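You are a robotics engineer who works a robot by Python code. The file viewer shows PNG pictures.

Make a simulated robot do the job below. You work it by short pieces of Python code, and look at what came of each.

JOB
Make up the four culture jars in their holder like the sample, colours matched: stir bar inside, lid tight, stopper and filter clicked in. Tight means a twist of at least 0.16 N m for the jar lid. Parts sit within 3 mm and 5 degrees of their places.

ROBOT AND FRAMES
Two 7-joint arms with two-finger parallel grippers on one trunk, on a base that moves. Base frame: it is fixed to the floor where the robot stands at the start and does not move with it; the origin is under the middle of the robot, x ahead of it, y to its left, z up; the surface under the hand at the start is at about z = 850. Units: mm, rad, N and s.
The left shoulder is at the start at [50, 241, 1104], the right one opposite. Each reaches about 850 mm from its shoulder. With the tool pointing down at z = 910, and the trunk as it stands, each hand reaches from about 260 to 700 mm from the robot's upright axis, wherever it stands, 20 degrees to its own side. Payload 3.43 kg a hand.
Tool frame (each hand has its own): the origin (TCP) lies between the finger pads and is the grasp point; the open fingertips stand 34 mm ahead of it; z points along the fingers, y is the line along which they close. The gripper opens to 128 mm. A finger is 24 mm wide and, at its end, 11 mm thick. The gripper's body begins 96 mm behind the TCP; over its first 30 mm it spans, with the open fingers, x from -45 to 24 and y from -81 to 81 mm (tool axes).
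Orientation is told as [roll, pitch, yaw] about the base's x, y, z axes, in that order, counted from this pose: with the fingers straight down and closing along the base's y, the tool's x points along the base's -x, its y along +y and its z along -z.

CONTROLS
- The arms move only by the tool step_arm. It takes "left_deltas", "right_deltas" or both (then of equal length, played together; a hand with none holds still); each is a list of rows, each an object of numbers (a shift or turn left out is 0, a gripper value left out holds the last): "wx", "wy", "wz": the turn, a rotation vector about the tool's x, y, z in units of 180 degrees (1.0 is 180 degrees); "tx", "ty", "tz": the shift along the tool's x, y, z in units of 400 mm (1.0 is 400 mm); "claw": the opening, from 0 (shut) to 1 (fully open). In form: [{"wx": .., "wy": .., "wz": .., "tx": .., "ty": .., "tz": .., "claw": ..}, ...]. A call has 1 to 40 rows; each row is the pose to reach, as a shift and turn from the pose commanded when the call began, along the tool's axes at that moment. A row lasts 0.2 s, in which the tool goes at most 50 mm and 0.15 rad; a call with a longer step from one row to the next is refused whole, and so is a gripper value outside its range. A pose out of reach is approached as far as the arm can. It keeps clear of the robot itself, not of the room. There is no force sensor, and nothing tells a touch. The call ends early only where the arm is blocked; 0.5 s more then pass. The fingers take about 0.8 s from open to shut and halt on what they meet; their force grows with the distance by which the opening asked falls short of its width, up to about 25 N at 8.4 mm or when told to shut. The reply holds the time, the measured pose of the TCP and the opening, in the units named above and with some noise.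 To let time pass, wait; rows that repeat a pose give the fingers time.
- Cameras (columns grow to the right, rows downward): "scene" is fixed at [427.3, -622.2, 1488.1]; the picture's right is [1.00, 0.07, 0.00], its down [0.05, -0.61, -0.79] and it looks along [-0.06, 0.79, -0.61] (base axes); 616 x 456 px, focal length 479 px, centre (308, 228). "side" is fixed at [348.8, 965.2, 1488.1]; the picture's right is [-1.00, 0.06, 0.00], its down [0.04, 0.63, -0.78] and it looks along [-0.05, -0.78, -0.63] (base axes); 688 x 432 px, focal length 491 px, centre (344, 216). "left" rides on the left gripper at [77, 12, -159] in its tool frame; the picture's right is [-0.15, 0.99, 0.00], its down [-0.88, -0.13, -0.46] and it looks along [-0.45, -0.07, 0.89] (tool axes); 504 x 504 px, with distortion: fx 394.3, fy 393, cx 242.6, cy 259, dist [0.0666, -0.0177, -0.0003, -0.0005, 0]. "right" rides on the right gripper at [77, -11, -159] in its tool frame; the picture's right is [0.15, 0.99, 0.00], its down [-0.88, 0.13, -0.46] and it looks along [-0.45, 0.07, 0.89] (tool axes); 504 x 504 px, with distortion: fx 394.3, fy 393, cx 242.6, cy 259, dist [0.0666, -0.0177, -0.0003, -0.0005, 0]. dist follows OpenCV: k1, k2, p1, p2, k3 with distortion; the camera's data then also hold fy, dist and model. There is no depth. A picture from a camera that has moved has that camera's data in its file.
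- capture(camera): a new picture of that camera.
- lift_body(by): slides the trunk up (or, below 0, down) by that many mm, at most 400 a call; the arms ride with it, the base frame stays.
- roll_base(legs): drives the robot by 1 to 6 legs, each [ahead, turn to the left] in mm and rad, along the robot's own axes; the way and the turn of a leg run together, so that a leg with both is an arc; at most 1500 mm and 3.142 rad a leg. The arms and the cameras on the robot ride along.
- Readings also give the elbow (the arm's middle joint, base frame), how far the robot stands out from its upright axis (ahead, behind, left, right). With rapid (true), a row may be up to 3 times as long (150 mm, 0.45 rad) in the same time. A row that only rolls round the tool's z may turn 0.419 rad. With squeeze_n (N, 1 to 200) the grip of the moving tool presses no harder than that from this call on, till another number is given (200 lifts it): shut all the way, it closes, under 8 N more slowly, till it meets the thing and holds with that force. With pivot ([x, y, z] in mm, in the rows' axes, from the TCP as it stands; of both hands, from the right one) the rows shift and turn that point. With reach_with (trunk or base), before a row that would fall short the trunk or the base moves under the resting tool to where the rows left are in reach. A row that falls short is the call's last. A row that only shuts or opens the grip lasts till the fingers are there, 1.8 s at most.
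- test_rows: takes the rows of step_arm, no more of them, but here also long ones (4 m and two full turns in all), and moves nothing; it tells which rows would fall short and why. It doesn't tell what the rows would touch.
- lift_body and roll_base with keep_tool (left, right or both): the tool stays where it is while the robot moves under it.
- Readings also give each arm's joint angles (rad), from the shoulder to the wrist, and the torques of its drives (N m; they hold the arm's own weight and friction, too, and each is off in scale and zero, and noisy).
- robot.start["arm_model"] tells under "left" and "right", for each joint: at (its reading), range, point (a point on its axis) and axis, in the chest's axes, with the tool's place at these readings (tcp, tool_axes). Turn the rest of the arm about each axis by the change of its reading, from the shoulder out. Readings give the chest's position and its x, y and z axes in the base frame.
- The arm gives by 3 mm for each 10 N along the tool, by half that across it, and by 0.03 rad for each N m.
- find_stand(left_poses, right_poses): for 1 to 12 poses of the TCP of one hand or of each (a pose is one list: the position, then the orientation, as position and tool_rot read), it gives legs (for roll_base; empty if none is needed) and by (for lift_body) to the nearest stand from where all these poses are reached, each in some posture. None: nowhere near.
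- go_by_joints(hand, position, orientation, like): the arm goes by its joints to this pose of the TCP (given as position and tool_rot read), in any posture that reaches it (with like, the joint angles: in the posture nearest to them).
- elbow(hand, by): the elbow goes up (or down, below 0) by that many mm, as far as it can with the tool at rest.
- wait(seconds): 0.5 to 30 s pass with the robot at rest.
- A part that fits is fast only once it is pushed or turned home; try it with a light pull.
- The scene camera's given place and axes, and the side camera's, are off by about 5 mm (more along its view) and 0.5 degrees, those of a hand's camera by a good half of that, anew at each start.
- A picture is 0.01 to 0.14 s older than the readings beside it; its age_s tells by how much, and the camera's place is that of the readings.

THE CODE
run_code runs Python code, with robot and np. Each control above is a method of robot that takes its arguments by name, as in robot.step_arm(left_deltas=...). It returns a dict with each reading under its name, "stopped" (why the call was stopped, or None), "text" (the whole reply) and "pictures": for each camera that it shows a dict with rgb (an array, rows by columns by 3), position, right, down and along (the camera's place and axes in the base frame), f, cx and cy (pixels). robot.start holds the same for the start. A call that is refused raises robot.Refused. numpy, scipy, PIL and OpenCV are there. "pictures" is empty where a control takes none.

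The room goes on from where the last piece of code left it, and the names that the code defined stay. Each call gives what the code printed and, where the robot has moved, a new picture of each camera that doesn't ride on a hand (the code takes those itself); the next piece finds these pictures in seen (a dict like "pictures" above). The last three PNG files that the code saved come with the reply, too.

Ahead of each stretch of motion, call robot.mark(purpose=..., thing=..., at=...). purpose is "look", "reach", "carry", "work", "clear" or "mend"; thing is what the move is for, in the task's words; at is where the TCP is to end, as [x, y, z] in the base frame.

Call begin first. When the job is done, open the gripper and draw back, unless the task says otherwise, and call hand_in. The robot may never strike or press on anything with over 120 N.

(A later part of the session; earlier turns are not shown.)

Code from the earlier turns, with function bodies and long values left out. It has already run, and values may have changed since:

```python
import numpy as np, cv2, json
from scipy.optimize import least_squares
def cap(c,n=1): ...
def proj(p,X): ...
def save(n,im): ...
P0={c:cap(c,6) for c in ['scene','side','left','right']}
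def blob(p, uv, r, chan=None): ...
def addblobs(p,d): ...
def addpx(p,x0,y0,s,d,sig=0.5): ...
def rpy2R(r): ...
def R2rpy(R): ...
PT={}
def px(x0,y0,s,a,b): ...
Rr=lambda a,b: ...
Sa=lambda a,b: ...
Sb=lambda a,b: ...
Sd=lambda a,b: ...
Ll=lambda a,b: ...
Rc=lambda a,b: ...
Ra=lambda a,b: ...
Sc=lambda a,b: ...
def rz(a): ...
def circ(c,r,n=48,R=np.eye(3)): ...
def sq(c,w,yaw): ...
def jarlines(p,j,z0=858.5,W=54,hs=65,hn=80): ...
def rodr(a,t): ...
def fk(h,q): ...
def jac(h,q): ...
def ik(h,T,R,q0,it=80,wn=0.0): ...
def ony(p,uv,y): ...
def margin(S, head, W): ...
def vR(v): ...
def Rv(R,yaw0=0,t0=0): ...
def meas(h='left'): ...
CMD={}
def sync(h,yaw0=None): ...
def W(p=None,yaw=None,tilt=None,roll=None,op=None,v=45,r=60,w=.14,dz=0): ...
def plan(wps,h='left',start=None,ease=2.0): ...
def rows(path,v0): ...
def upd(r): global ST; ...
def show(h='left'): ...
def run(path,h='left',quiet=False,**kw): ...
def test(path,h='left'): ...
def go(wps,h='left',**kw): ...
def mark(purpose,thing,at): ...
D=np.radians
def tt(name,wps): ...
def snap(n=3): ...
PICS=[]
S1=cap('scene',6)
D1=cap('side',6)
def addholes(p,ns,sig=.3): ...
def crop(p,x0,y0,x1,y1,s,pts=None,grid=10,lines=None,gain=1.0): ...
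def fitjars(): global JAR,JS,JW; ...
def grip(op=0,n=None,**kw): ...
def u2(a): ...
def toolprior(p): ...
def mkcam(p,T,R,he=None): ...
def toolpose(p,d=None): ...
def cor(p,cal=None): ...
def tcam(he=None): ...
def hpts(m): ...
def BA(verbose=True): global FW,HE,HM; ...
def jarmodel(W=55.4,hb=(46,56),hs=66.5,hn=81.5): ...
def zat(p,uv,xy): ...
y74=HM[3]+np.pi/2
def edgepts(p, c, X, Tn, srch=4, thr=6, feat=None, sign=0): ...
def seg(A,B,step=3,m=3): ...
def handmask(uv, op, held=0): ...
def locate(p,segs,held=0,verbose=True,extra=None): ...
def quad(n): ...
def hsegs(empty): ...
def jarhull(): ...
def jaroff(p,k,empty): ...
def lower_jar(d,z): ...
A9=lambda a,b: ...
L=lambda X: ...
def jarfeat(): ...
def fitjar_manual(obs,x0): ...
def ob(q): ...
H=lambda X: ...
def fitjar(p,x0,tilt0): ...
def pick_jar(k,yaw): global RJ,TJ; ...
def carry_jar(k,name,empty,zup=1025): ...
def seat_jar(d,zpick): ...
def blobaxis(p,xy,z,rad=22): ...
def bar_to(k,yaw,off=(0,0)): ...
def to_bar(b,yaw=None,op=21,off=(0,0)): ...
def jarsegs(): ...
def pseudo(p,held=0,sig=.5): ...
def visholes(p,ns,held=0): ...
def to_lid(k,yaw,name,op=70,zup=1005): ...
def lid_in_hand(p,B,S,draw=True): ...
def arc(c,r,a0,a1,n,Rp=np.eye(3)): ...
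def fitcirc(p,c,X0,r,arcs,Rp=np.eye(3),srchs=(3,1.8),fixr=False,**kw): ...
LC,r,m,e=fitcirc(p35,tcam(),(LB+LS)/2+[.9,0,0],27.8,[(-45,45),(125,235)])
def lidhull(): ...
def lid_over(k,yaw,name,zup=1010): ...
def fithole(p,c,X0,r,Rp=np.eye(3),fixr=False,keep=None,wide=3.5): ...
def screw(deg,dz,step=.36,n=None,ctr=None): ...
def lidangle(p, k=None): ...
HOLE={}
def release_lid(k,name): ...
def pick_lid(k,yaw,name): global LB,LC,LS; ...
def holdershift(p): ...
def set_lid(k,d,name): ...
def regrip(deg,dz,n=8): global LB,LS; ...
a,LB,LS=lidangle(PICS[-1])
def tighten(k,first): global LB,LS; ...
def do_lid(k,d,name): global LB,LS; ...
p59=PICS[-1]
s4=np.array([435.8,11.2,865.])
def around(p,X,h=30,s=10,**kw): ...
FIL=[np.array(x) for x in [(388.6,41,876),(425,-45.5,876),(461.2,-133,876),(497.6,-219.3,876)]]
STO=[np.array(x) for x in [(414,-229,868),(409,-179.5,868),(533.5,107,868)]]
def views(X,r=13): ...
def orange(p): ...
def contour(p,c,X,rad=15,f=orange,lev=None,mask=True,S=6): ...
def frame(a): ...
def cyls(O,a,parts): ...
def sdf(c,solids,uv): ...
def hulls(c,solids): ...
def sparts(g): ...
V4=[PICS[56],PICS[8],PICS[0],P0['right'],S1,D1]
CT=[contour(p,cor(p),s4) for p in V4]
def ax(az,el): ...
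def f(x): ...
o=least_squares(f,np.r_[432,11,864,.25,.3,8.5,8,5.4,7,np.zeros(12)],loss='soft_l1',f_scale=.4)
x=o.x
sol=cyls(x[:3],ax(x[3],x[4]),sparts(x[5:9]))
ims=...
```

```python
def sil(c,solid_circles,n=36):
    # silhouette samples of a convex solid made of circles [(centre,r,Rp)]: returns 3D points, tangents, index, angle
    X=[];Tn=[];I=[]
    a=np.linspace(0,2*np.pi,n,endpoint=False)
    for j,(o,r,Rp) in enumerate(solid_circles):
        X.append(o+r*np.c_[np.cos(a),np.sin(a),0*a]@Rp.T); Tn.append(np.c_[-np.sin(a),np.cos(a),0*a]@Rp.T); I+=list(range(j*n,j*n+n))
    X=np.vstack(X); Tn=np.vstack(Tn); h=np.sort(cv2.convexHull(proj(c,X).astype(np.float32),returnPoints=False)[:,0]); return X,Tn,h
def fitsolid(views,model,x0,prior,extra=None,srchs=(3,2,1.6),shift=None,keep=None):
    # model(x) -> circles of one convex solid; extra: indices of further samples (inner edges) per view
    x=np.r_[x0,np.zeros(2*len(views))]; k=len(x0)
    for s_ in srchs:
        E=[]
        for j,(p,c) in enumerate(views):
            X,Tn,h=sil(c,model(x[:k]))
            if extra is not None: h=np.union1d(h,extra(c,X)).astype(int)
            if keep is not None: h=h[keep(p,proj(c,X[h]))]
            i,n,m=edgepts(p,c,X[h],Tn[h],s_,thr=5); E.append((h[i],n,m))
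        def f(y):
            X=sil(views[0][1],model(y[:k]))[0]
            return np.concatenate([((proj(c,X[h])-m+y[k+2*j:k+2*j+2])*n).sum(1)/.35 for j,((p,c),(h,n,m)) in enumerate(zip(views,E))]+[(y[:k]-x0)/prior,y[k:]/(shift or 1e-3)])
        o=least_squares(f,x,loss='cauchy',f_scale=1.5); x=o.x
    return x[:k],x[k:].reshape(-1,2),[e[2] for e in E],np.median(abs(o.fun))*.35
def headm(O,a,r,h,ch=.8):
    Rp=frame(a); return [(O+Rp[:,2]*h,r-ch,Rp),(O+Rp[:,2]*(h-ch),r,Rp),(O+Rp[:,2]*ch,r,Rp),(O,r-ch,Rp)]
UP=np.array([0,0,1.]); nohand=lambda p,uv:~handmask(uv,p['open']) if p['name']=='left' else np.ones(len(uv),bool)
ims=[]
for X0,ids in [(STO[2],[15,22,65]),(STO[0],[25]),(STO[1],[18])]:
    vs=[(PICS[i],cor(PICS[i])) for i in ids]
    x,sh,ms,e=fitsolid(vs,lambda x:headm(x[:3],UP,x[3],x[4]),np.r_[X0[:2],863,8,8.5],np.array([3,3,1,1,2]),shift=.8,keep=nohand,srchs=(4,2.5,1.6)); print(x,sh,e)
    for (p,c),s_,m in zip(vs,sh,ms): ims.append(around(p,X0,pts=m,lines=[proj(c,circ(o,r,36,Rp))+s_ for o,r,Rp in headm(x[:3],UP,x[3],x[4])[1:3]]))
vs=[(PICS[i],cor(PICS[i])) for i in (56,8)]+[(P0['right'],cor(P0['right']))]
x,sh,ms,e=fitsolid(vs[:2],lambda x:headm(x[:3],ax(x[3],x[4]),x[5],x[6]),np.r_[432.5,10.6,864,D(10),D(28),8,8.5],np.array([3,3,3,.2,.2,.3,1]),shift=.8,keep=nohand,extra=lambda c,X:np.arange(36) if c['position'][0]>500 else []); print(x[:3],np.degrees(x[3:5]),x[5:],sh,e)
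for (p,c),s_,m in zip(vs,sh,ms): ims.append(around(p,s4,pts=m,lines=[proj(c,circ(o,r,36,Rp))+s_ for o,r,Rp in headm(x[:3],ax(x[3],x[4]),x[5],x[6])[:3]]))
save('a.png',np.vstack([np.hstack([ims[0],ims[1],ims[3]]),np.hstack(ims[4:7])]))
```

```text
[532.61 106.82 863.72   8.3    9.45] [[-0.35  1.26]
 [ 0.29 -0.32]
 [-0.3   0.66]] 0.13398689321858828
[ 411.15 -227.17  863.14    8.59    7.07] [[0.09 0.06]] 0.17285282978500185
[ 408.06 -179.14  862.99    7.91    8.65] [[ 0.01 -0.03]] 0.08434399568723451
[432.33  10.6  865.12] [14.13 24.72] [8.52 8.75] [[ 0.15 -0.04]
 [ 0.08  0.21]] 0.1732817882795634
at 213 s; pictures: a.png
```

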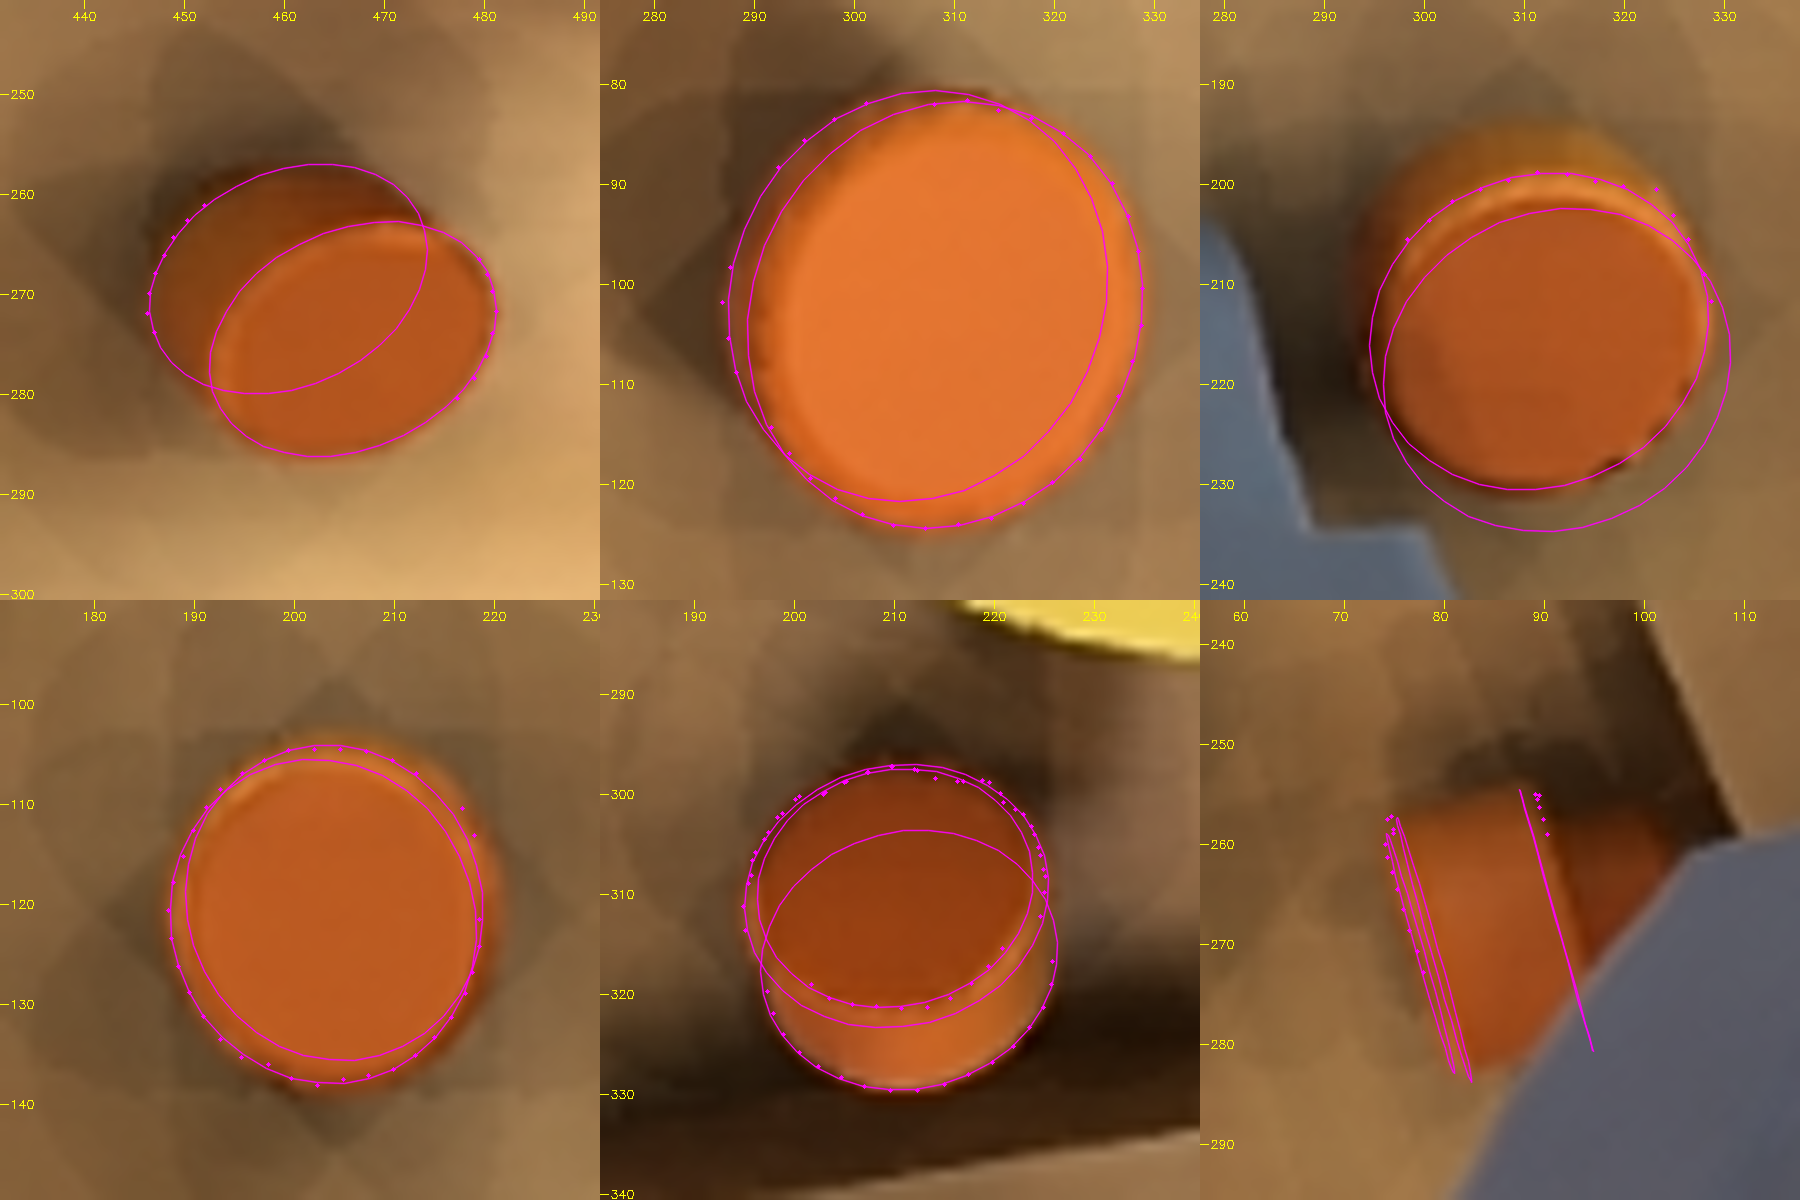

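```python
def lidangle(p,k=None):
    tc=tcam(); im=p['rgb'].astype(float); ch=im/(im.sum(2,keepdims=True)+1)
    top=np.median([ch[int(v),int(u)] for u,v in proj(tc,circ(LC,22,16))],0)
    A=np.arange(-30,30,1.); sc=[]
    for a in A:
        Rz=rz(D(a)); uv=proj(tc,np.vstack([circ(LC+Rz@(LB-LC),4.2,12),circ(LC+Rz@(LS-LC),2,6)]))
        sc.append(np.minimum(np.linalg.norm(ch[uv[:,1].round().astype(int),uv[:,0].round().astype(int)]-top,axis=1),.12).sum())
    sc=np.array(sc); a=A[sc>=sc.max()-.05].mean(); Rz=rz(D(a))
    hb=fithole(p,tc,LC+Rz@(LB-LC),5.7); hs=fithole(p,tc,LC+Rz@(LS-LC),3.5); u=hb[0]-hs[0]; u0=LB-LS
    a=(np.degrees(np.arctan2(u[1],u[0])-np.arctan2(u0[1],u0[0]))+180)%360-180
    print('slip',round(a,1),'gap',round(np.linalg.norm(u),2),'mid',(hb[0]+hs[0])/2)
    if k:
        locate(p,jarsegs(),lidhull()); T,R=toolpose(p); print('tool-cmd',T-p['cmd'][:3],'lid top',T+R@LC-PT['P'+k]*[1,1,0])
    return a,hb[0],hs[0]
p60=release_lid('r','red lid')
Hc=np.array([436.3,11.5,867]); az=D(13); xy=Hc[:2]+8.5*u2(az); v=CMD['left'].copy()
mark('reach','stopper',[*xy,896.5])
go([W([*v[:2],1003],r=15,v=35),W([*xy,995],yaw=np.pi+az,op=30,r=60),W([*xy,915],v=25)])
p61=snap(4); c=cor(p61)
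save('a.png',crop(p61,170,150,320,330,6,lines=[proj(c,circ(o,r,36,Rp)) for o,r,Rp in headm(x[:3],ax(x[3],x[4]),x[5],x[6])[:3]],pts=proj(c,[PT['h2']])))
```

```text
slip -0.5 gap 25.17 mid [-1.4   1.42 21.2 ]
locate n 117 med res px 0.08491650453209489 d [-0.1   0.04 -0.44  1.27 -0.17  0.42]
tool-cmd [ 0.27 -0.25 -0.33] lid top [  1.28  -0.64 942.67]
r (array([375.3 , 518.85, 943.3 ]), array([395.92, 533.17, 943.3 ])) 25.09790515383747
18 every row is in reach
t 217.6 pos [445.7  13.7 915.3] err [1.12 0.29 0.3 ] roterr [-0.0029, 0.0034, 0.0037] open 31.9 stopped None
  q [1.248, 0.723, -1.312, 1.824, -1.791, 1.667, 1.286] tau [11.61, 1.54, 7.37, 1.86, -0.01, -0.05, -0.09] elbow [279.1, 263.6, 1127.8] chest [-0.5, -168.8, 1199.9]
at 218 s; pictures: scene, side, a.png
```

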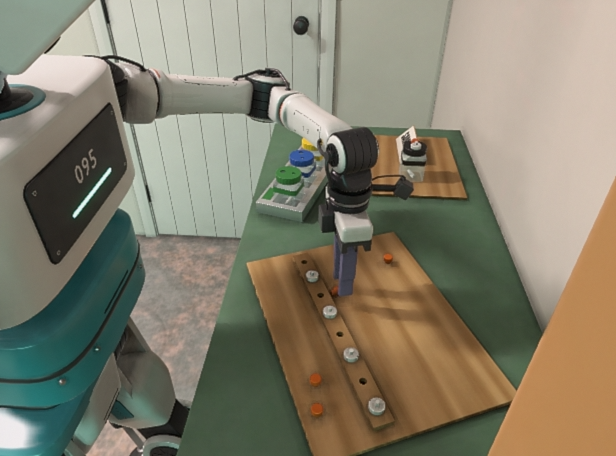

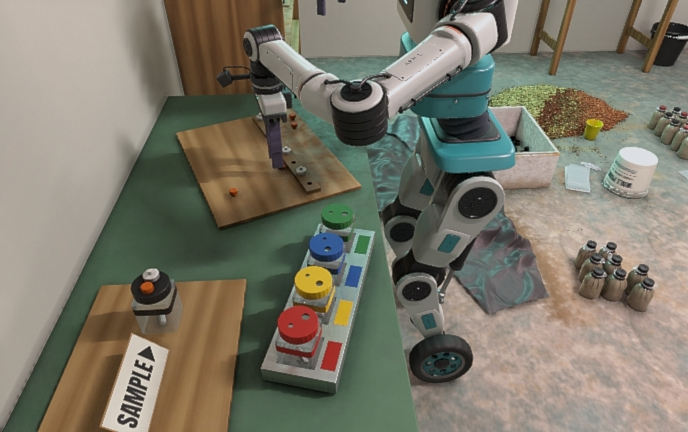

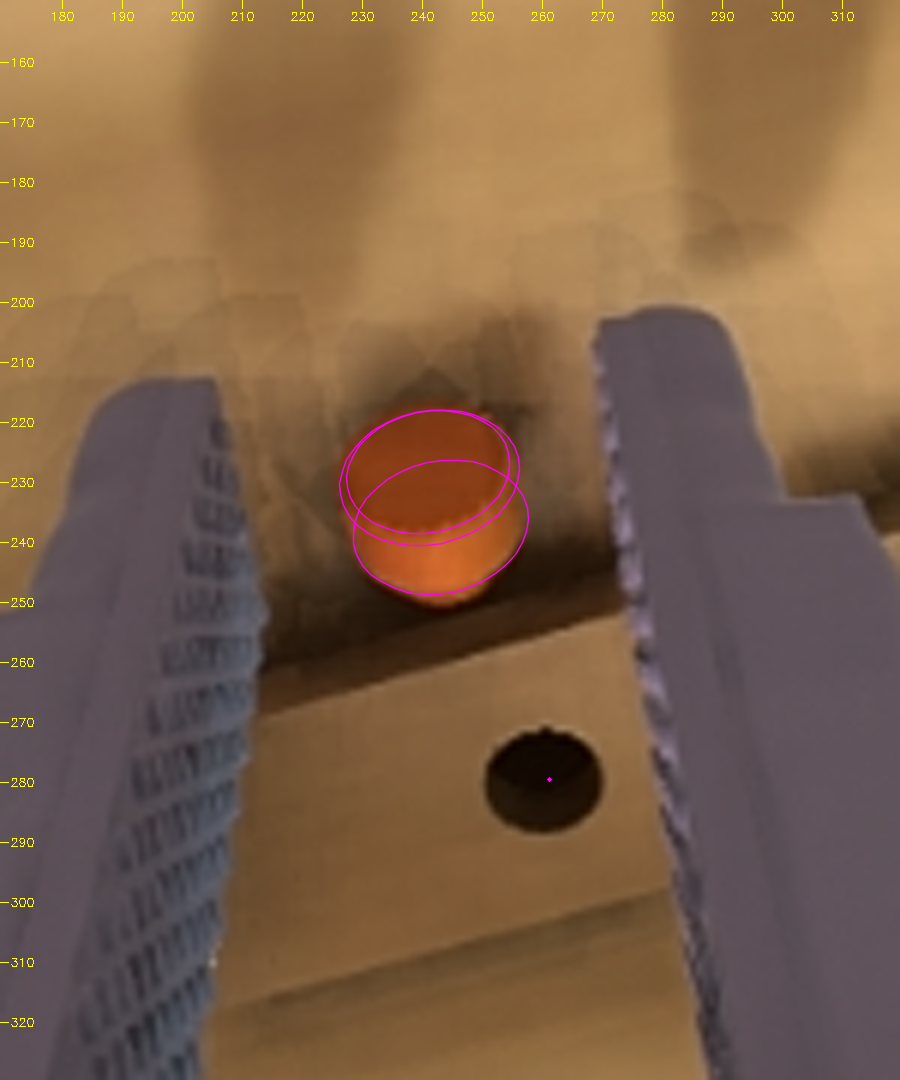

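```python
SR,SH=8.45,9.0
def fitlying(views,x0,prior,shift):
    return fitsolid(views,lambda x:headm(x[:3],ax(x[3],x[4]),SR,SH),x0,np.array(prior),shift=shift,keep=None,extra=lambda c,X:np.arange(36) if c['position'][0]>500 else [])
x5,sh,ms,e=fitlying([(p61,cor(p61)),(PICS[56],cor(PICS[56]))],x[:5],[1,1,.5,.1,.1],.7); print(x5[:3],np.degrees(x5[3:]),sh,e)
T,R=toolpose(p61); Hc=x5[:3]+4.5*ax(x5[3],x5[4]); ht=R.T@(Hc-T); print(Hc,ht)
v=CMD['left'].copy(); tgt=v[:3]+R@(ht-[-8.4,0,29.4]); print(tgt)
run(plan([W(tgt,v=8)],ease=1.2))
p62=snap(4)
grip(0,20)
p63=snap(4)
T,R=toolpose(p62); O0=R.T@(x5[:3]-T); a0=R.T@ax(x5[3],x5[4]); print(O0,a0)
save('a.png',np.hstack([crop(p,200,200,290,290,10,lines=[proj(tcam(),circ(o,r,36,Rp)) for o,r,Rp in headm(O0,a0,SR,SH)[:3]]) for p in (p62,p63)]))
```

```text
[432.82  10.72 865.49] [14.79 26.49] [[-0.33  0.02]
 [ 0.27  0.14]] 0.22081156103226496
[436.71  11.75 867.5 ] [-8.19 -0.44 47.75]
[444.63  13.83 896.65]
t 218.9 pos [444.8  12.7 896.8] err [ 0.17 -1.13  0.15] roterr [-0.0043, 0.0052, 0.0047] open 31.9 stopped None
  q [1.216, 0.723, -1.33, 1.812, -1.82, 1.634, 1.276] tau [12.26, 1.63, 7.21, 2.06, -0.04, 0.04, 0.01] elbow [278.0, 266.5, 1116.3] chest [-0.5, -168.7, 1199.9]
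t 219.9 pos [444.8  12.8 896.8] err [ 0.17 -1.03  0.15] roterr [-0.0043, 0.0052, 0.0047] open 15.7 stopped None
  q [1.216, 0.723, -1.33, 1.813, -1.82, 1.634, 1.276] tau [12.14, 0.65, 7.48, 2.13, -0.03, 0.03, -0.03] elbow [278.0, 266.5, 1116.3] chest [-0.5, -168.7, 1199.9]
[-12.01  -0.22  31.54] [ 0.89 -0.02 -0.45]
at 220 s; pictures: scene, side, a.png
```

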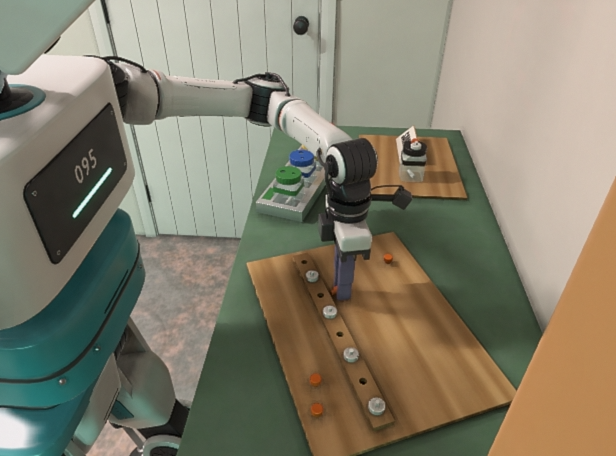

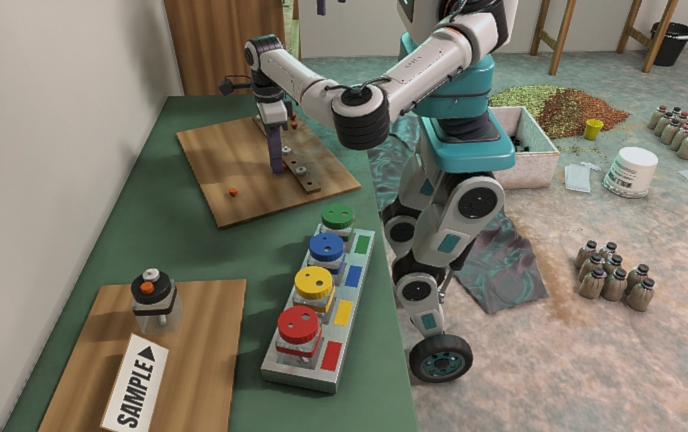

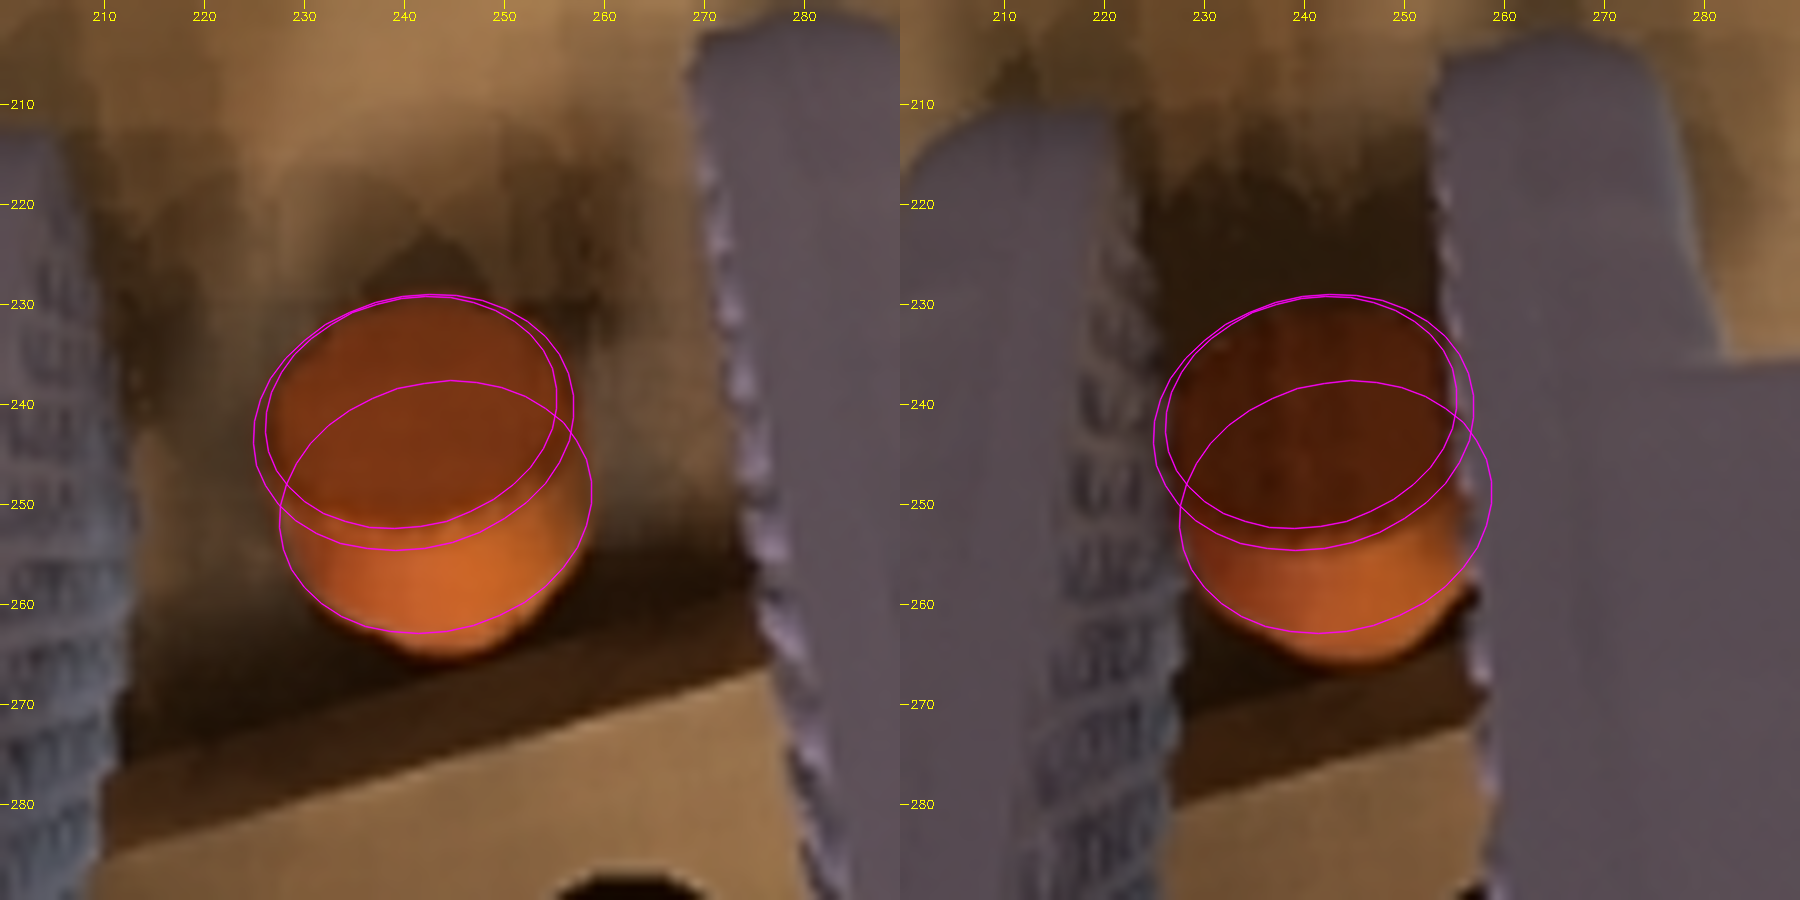

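```python
def tax(x): return np.array([np.cos(x[3])*np.cos(x[4]),np.sin(x[4]),-np.sin(x[3])*np.cos(x[4])])
def inpads(p,uv):
    tc=tcam(); o=p['open']/2-.3; m=np.zeros((1008,1008),np.uint8)
    for sg in(-1,1):
        P_=np.array([[x,sg*(o+y),z] for x in(-11.7,11.7) for y in(0,12) for z in(34,-60)])
        q=proj(tc,P_)*2+.5
        cv2.fillConvexPoly(m,cv2.convexHull(q.round().astype(np.int32)),1)
    q=np.clip((uv*2+.5).round().astype(int),0,1007); return m[q[:,1],q[:,0]]>0
def fitheld(p,x0,prior):
    x,sh,ms,e=fitsolid([(p,tcam())],lambda x:headm(x[:3],tax(x),SR,SH),np.array(x0),np.array(prior),keep=lambda p,uv:~inpads(p,uv),extra=lambda c,X:np.arange(36),srchs=(2.5,1.8,1.5))
    print('held',x[:3],np.degrees(x[3:]),e,len(ms[0])); return x,ms[0]
XS,m=fitheld(p63,[-12.5,0,31.5,D(26.5),0],[1,.15,.4,.04,.02])
tl=np.pi/2-XS[3]; Rn=vR([0,0,0,y74+np.pi,tl,0]); tgt=HOLE['r'][0]+[0,0,14.5]-Rn@XS[:3]; print(tgt,Rn@tax(XS))
v=CMD['left'].copy()
path=plan([W([*v[:2],935],r=15,v=25),W([v[0]-5,v[1]+40,1025],r=60),W([tgt[0]-4,tgt[1]-14,1025],yaw=y74+np.pi,tilt=tl,r=25),W(tgt,v=18)])
if test(path):
    mark('carry','stopper',tgt-[0,0,14]); run(path)
    p64=snap(4); c=cor(p64)
    XS,m=fitheld(p64,XS,[.7,.15,.3,.03,.02])
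    save('a.png',crop(p64,160,180,330,340,7,pts=m,lines=[proj(tcam(),circ(o,r,36,Rp)) for o,r,Rp in headm(XS[:3],tax(XS),SR,SH)[:3]]+[proj(c,circ(HOLE['r'][0],5.7)),proj(c,circ(HOLE['r'][1],3.5))]))
    save('b.png',crop(p64,0,0,504,400,2.5))
```

```text
held [-11.12   0.06  28.45] [30.26  1.4 ] 0.39912290864280214 41
[370.06 500.62 981.74] [ 0.02 -0.01  1.  ]
19 every row is in reach
t 224.1 pos [369.8 501.7 981.5] err [-0.26  1.08 -0.24] roterr [-0.0001, 0.0016, -0.002] open 15.7 stopped None
  q [1.059, 1.655, -1.421, 1.986, -2.73, 1.457, 1.904] tau [4.76, 6.16, 6.71, 1.31, -1.04, 0.24, -0.02] elbow [43.6, 382.5, 1204.5] chest [-1.5, -170.1, 1198.5]
held [-11.24   0.12  28.41] [30.2   0.73] 0.19710036004001366 41
at 224 s; pictures: scene, side, a.png, b.png
```

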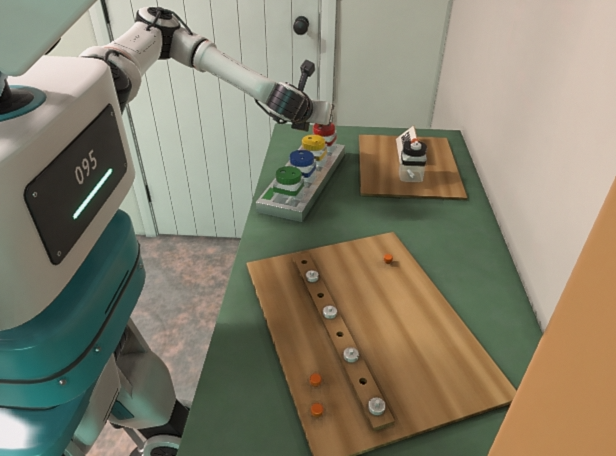

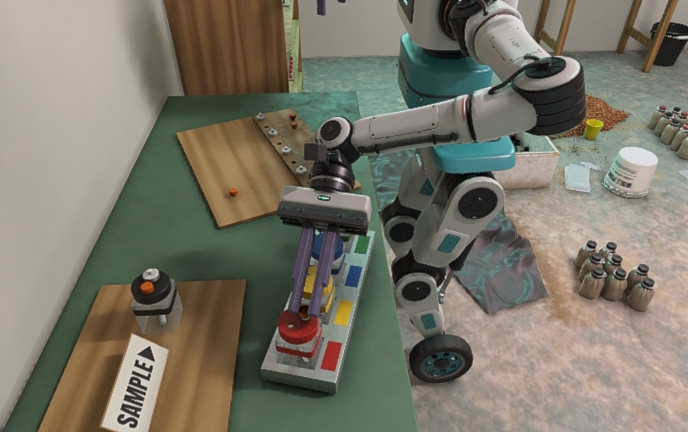

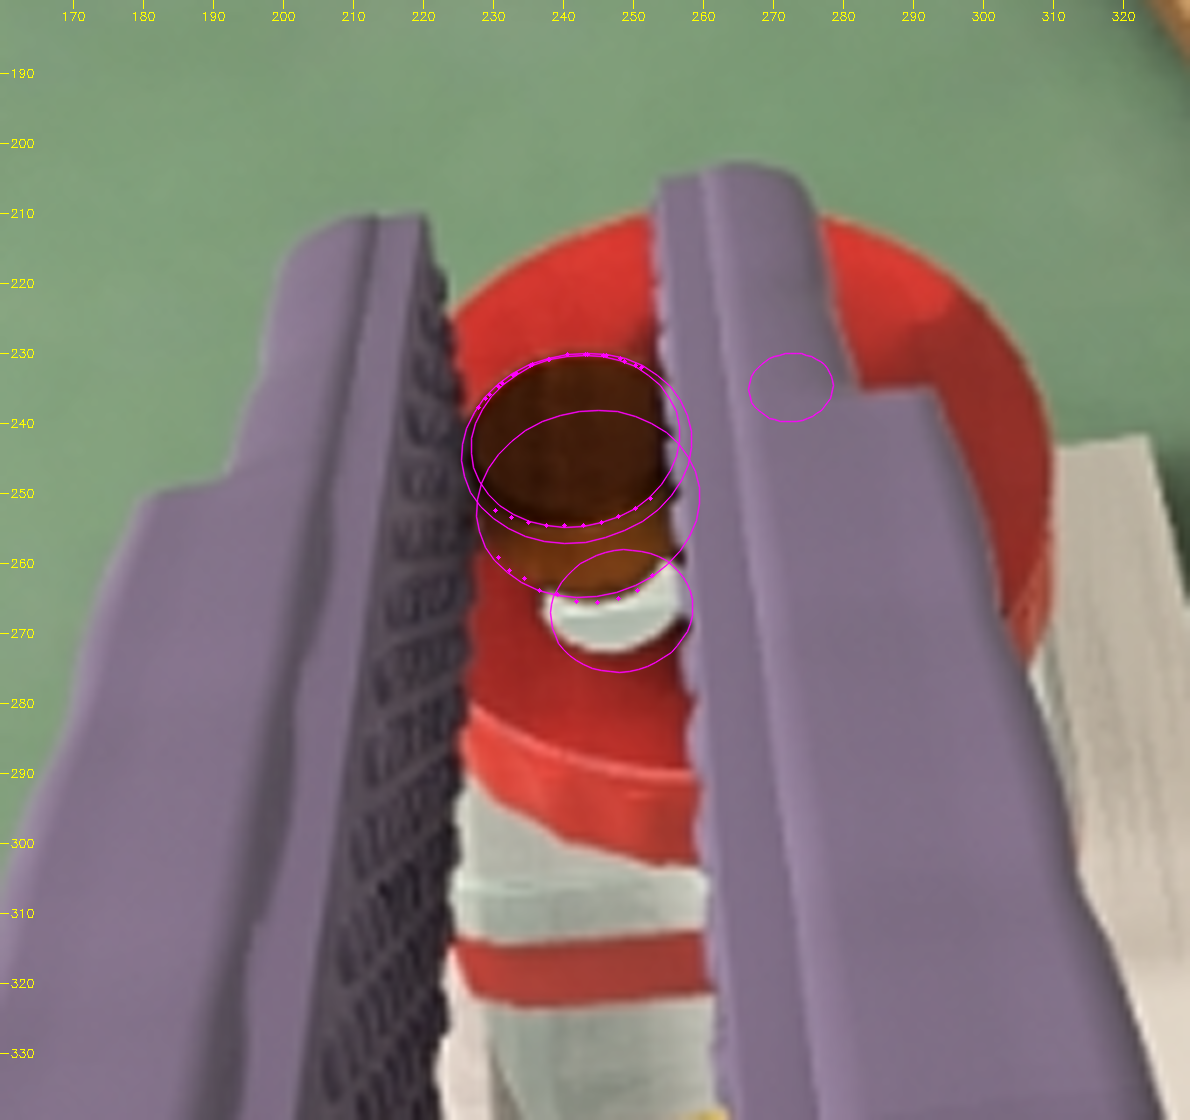

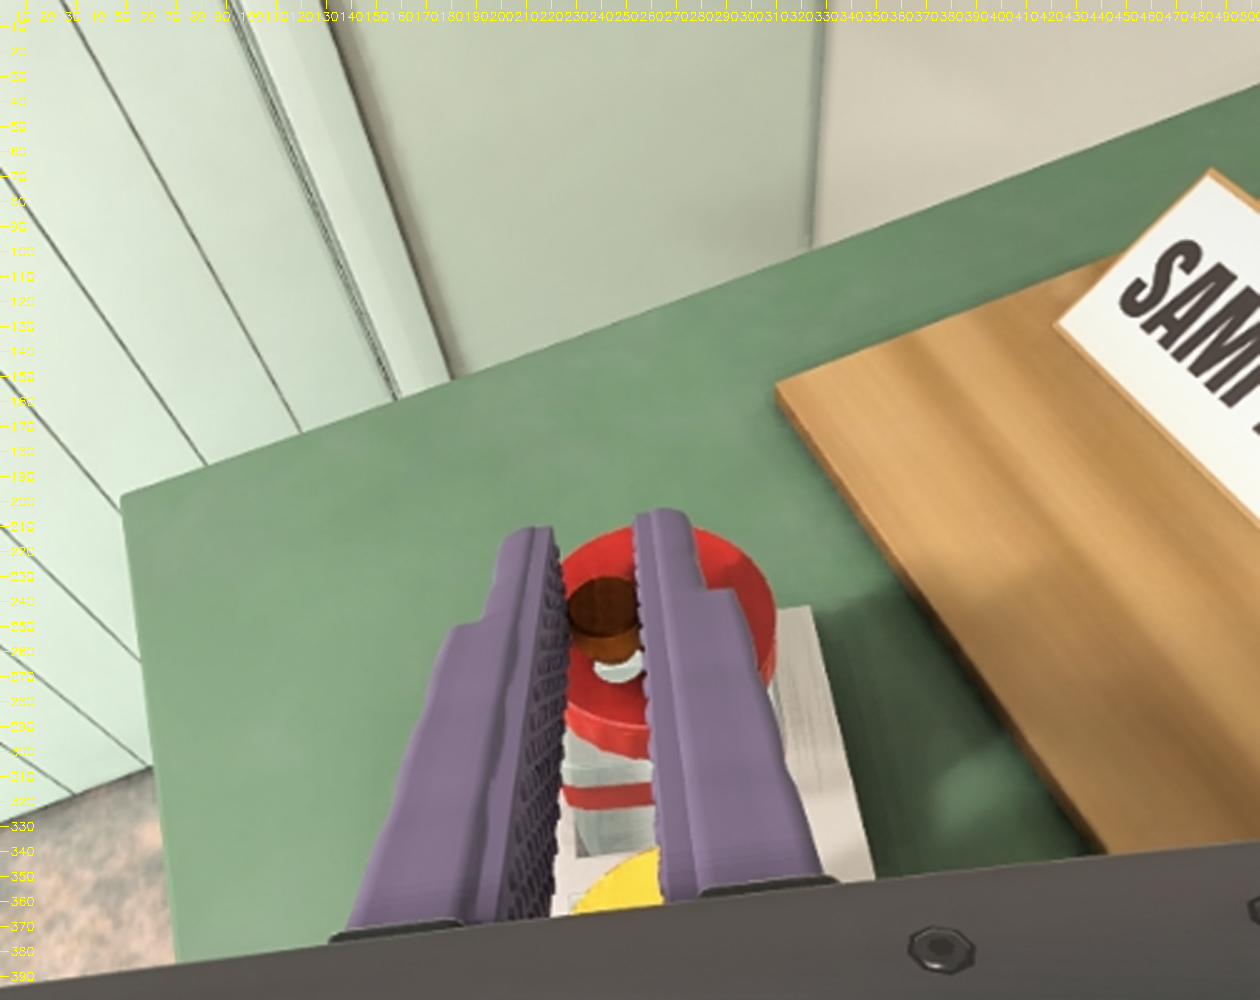

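```python
D5=cap('side',8); cs=cor(D5)
LCW={k:(HOLE[k][0]+HOLE[k][1])/2+.6*(HOLE[k][1]-HOLE[k][0])/25 for k in HOLE}
def drawstop(c,O,a): return [proj(c,circ(o,r,36,Rp)) for o,r,Rp in headm(O,a,SR,SH)[1:3]+[(O-6.3*a,5.3,frame(a))]]
def lidlines(c,k): return [proj(c,circ(HOLE[k][0],5.7)),proj(c,circ(HOLE[k][1],3.5)),proj(c,circ(LCW[k],27.6))]
def locate2(p,k,holes,held=0,zs=.3,verbose=True,holder=True):
    # tool pose from the lid's rim and holes (and the holder)
    Xs=[arc(LCW[k],27.6,0,355,72)]+[arc(HOLE[k][j],(5.72,3.47)[j],0,350,36) for j in holes]
    X,Tn=[np.vstack(a) for a in zip(*Xs)]; w=np.r_[np.full(72,.6),np.full(len(X)-72,.35)]
    for srch in(4,2.2,1.6):
        c=cor(p); ok=~handmask(proj(c,X),p['open'],held); ok[72:]=~inpads(p,proj(c,X[72:]))
        if not np.isscalar(held):
            hp_=cv2.convexHull(proj(tcam(),held).astype(np.float32)); ok[72:]&=np.array([cv2.pointPolygonTest(hp_,(float(a),float(b)),True)<-1.5 for a,b in proj(c,X[72:])],bool)
        Xo,To,wo=X[ok],Tn[ok],w[ok]; i,n,m=edgepts(p,c,Xo,To,srch)
        f=lambda d:np.r_[((proj(mkcam(p,*toolpose(p,d)),Xo[i])-m)*n).sum(1)/wo[i]/3,d/np.array([1,1,zs,.001,.001,.002])]
        s=least_squares(f,p.get('d',np.zeros(6)),loss='cauchy',f_scale=.5,x_scale=[1,1,1,.002,.002,.002]); p['d']=s.x
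    if verbose: print('locate2 n',len(i),'med res px',np.median(abs(s.fun[:-6]*wo[i]*3)),'d',s.x*[1,1,1,1e3,1e3,1e3])
    return m
# keep the depth found at the pick
tc=tcam(); r_=XS[:3]-tc['position']; Oin=tc['position']+r_*(31.5-tc['position'][2])/r_[2]; print(Oin)
XS2=np.r_[Oin,D(28),0]
def stophull(O,a): return np.vstack(cyls(O,a,[[(0,8.8),(9,8.8)],[(0,5.5),(-6.5,5.5)]]))
p64.pop('d',None); m=locate2(p64,'r',[0],stophull(Oin,tax(XS2)),zs=.5); T,R=toolpose(p64); c=cor(p64)
O=T+R@Oin; a=R@tax(XS2); print('O-hole',(O-HOLE['r'][0])@rz(y74),'tip',(O-6.3*a-HOLE['r'][0])@rz(y74),a@rz(y74))
save('a.png',crop(p64,210,200,320,310,9,pts=m,lines=drawstop(c,O,a)+lidlines(c,'r')))
save('b.png',np.hstack([crop(D5,275,295,325,345,18),crop(D5,275,295,325,345,18,lines=drawstop(cs,O,a)+lidlines(cs,'r'))]))
```

```text
[-12.72  -0.09  31.5 ]
locate2 n 25 med res px 0.18524921145337325 d [ 0.01 -2.01 -0.1  -0.03  0.01 -0.02]
O-hole [ 0.61  0.41 11.28] tip [0.35 0.41 4.99] [ 0.04 -0.    1.  ]
at 224 s; pictures: a.png, b.png
```

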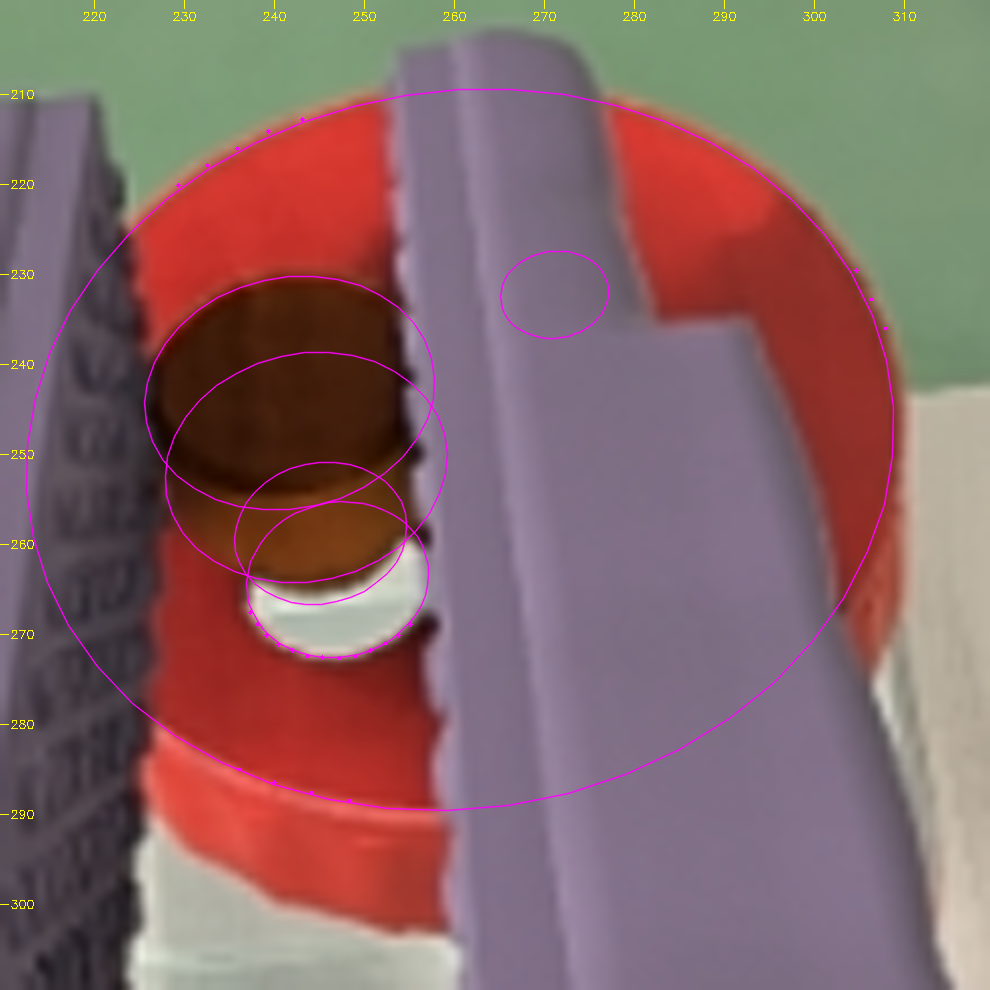

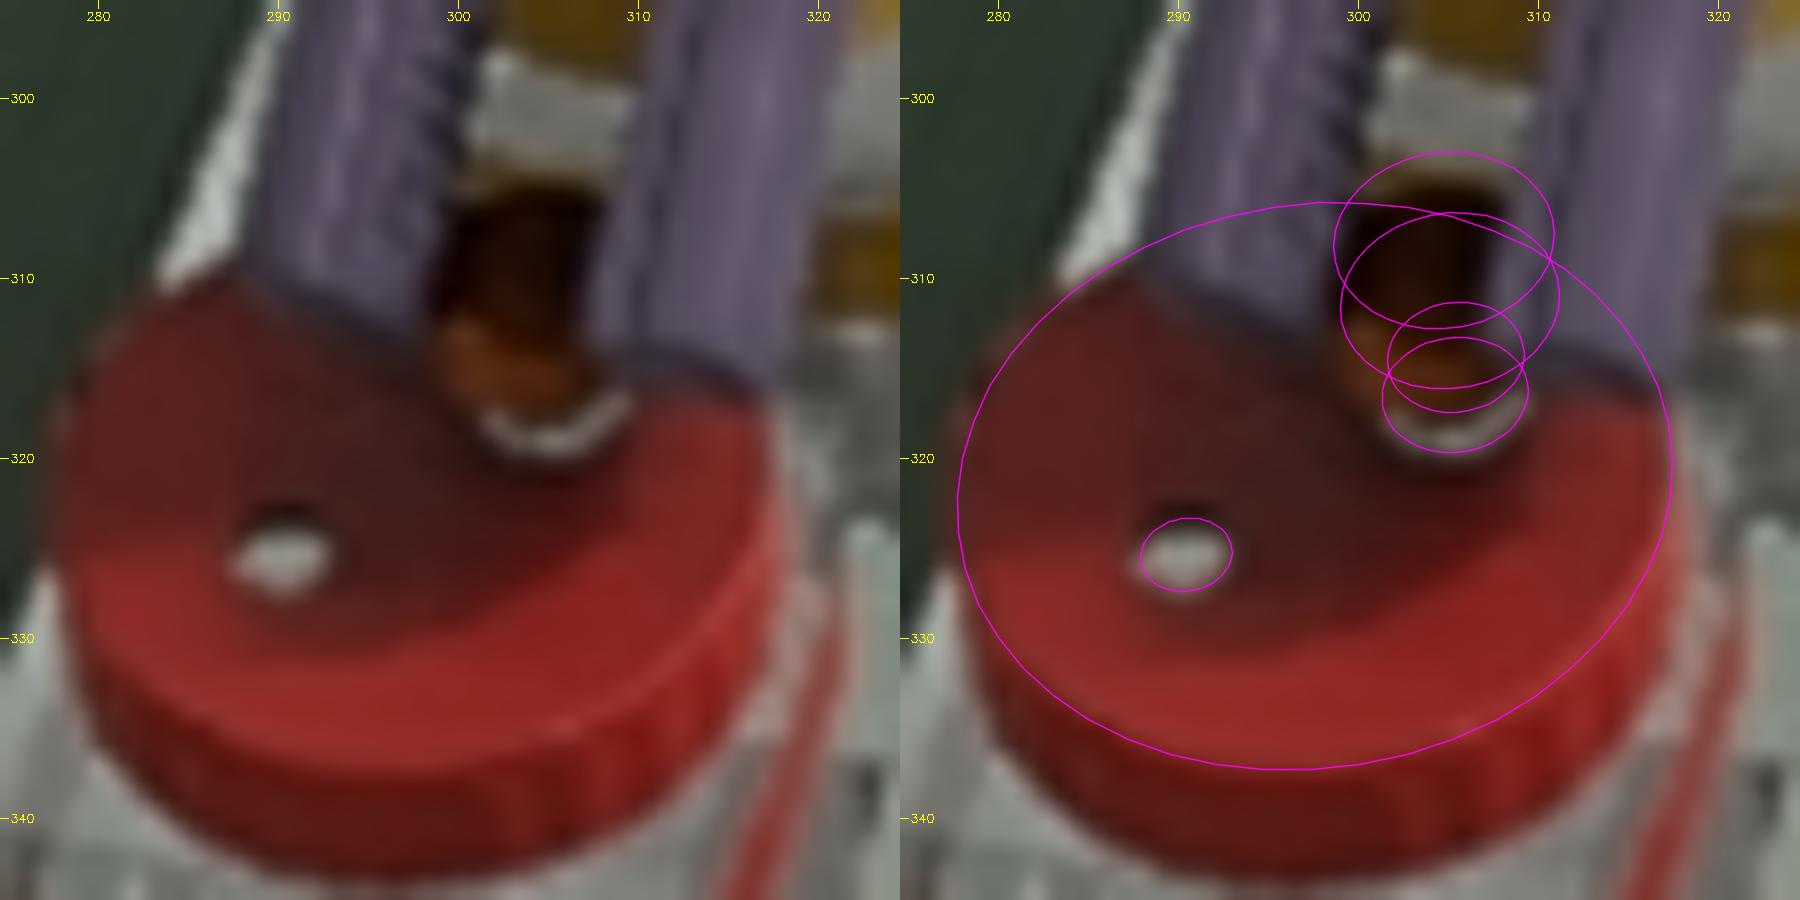

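```python
Oin=tc['position']+r_*(32.5-tc['position'][2])/r_[2]; XS2[:3]=Oin; XS2[3]=D(29)
def stop_state(k,s=9):
    p=snap(4); m=locate2(p,k,[],stophull(XS2[:3],tax(XS2)),zs=.5); T,R=toolpose(p); c=cor(p)
    O=T+R@XS2[:3]; a=R@tax(XS2); print('O-hole',(O-HOLE[k][0])@rz(y74),'tool-cmd',T-p['cmd'][:3])
    Dn=cap('side',6); u=proj(cs,LCW[k])[0].astype(int)
    save('a.png',np.hstack([crop(p,210,200,310,300,9,pts=m,lines=drawstop(c,O,a)+lidlines(c,k)),crop(Dn,u[0]-22,u[1]-26,u[0]+28,u[1]+24,18)]))
    return p
v=CMD['left'].copy(); xy=v[:2]+(rz(y74)@[-.9,-.4,0])[:2]
run(plan([W([*xy,v[2]-1.5],v=2,r=.5),W([*xy,v[2]-7.5],v=2.5)],ease=1))
p65=stop_state('r')
```

```text
t 225.2 pos [370.4 499.8 974.1] err [ 0.2   0.15 -0.14] roterr [-0.0022, 0.0017, -0.0048] open 15.7 stopped None
  q [1.049, 1.646, -1.431, 1.983, -2.74, 1.454, 1.923] tau [4.63, 5.38, 6.71, 0.4, -0.99, 0.33, -0.09] elbow [45.6, 381.9, 1204.7] chest [-1.5, -170.1, 1198.5]
locate2 n 21 med res px 0.12215060013398843 d [-0.76 -1.69 -0.05 -0.01  0.01  0.02]
O-hole [-0.86  0.54  2.99] tool-cmd [-1.44 -2.01 -0.11]
at 225 s; pictures: scene, side, a.png
```

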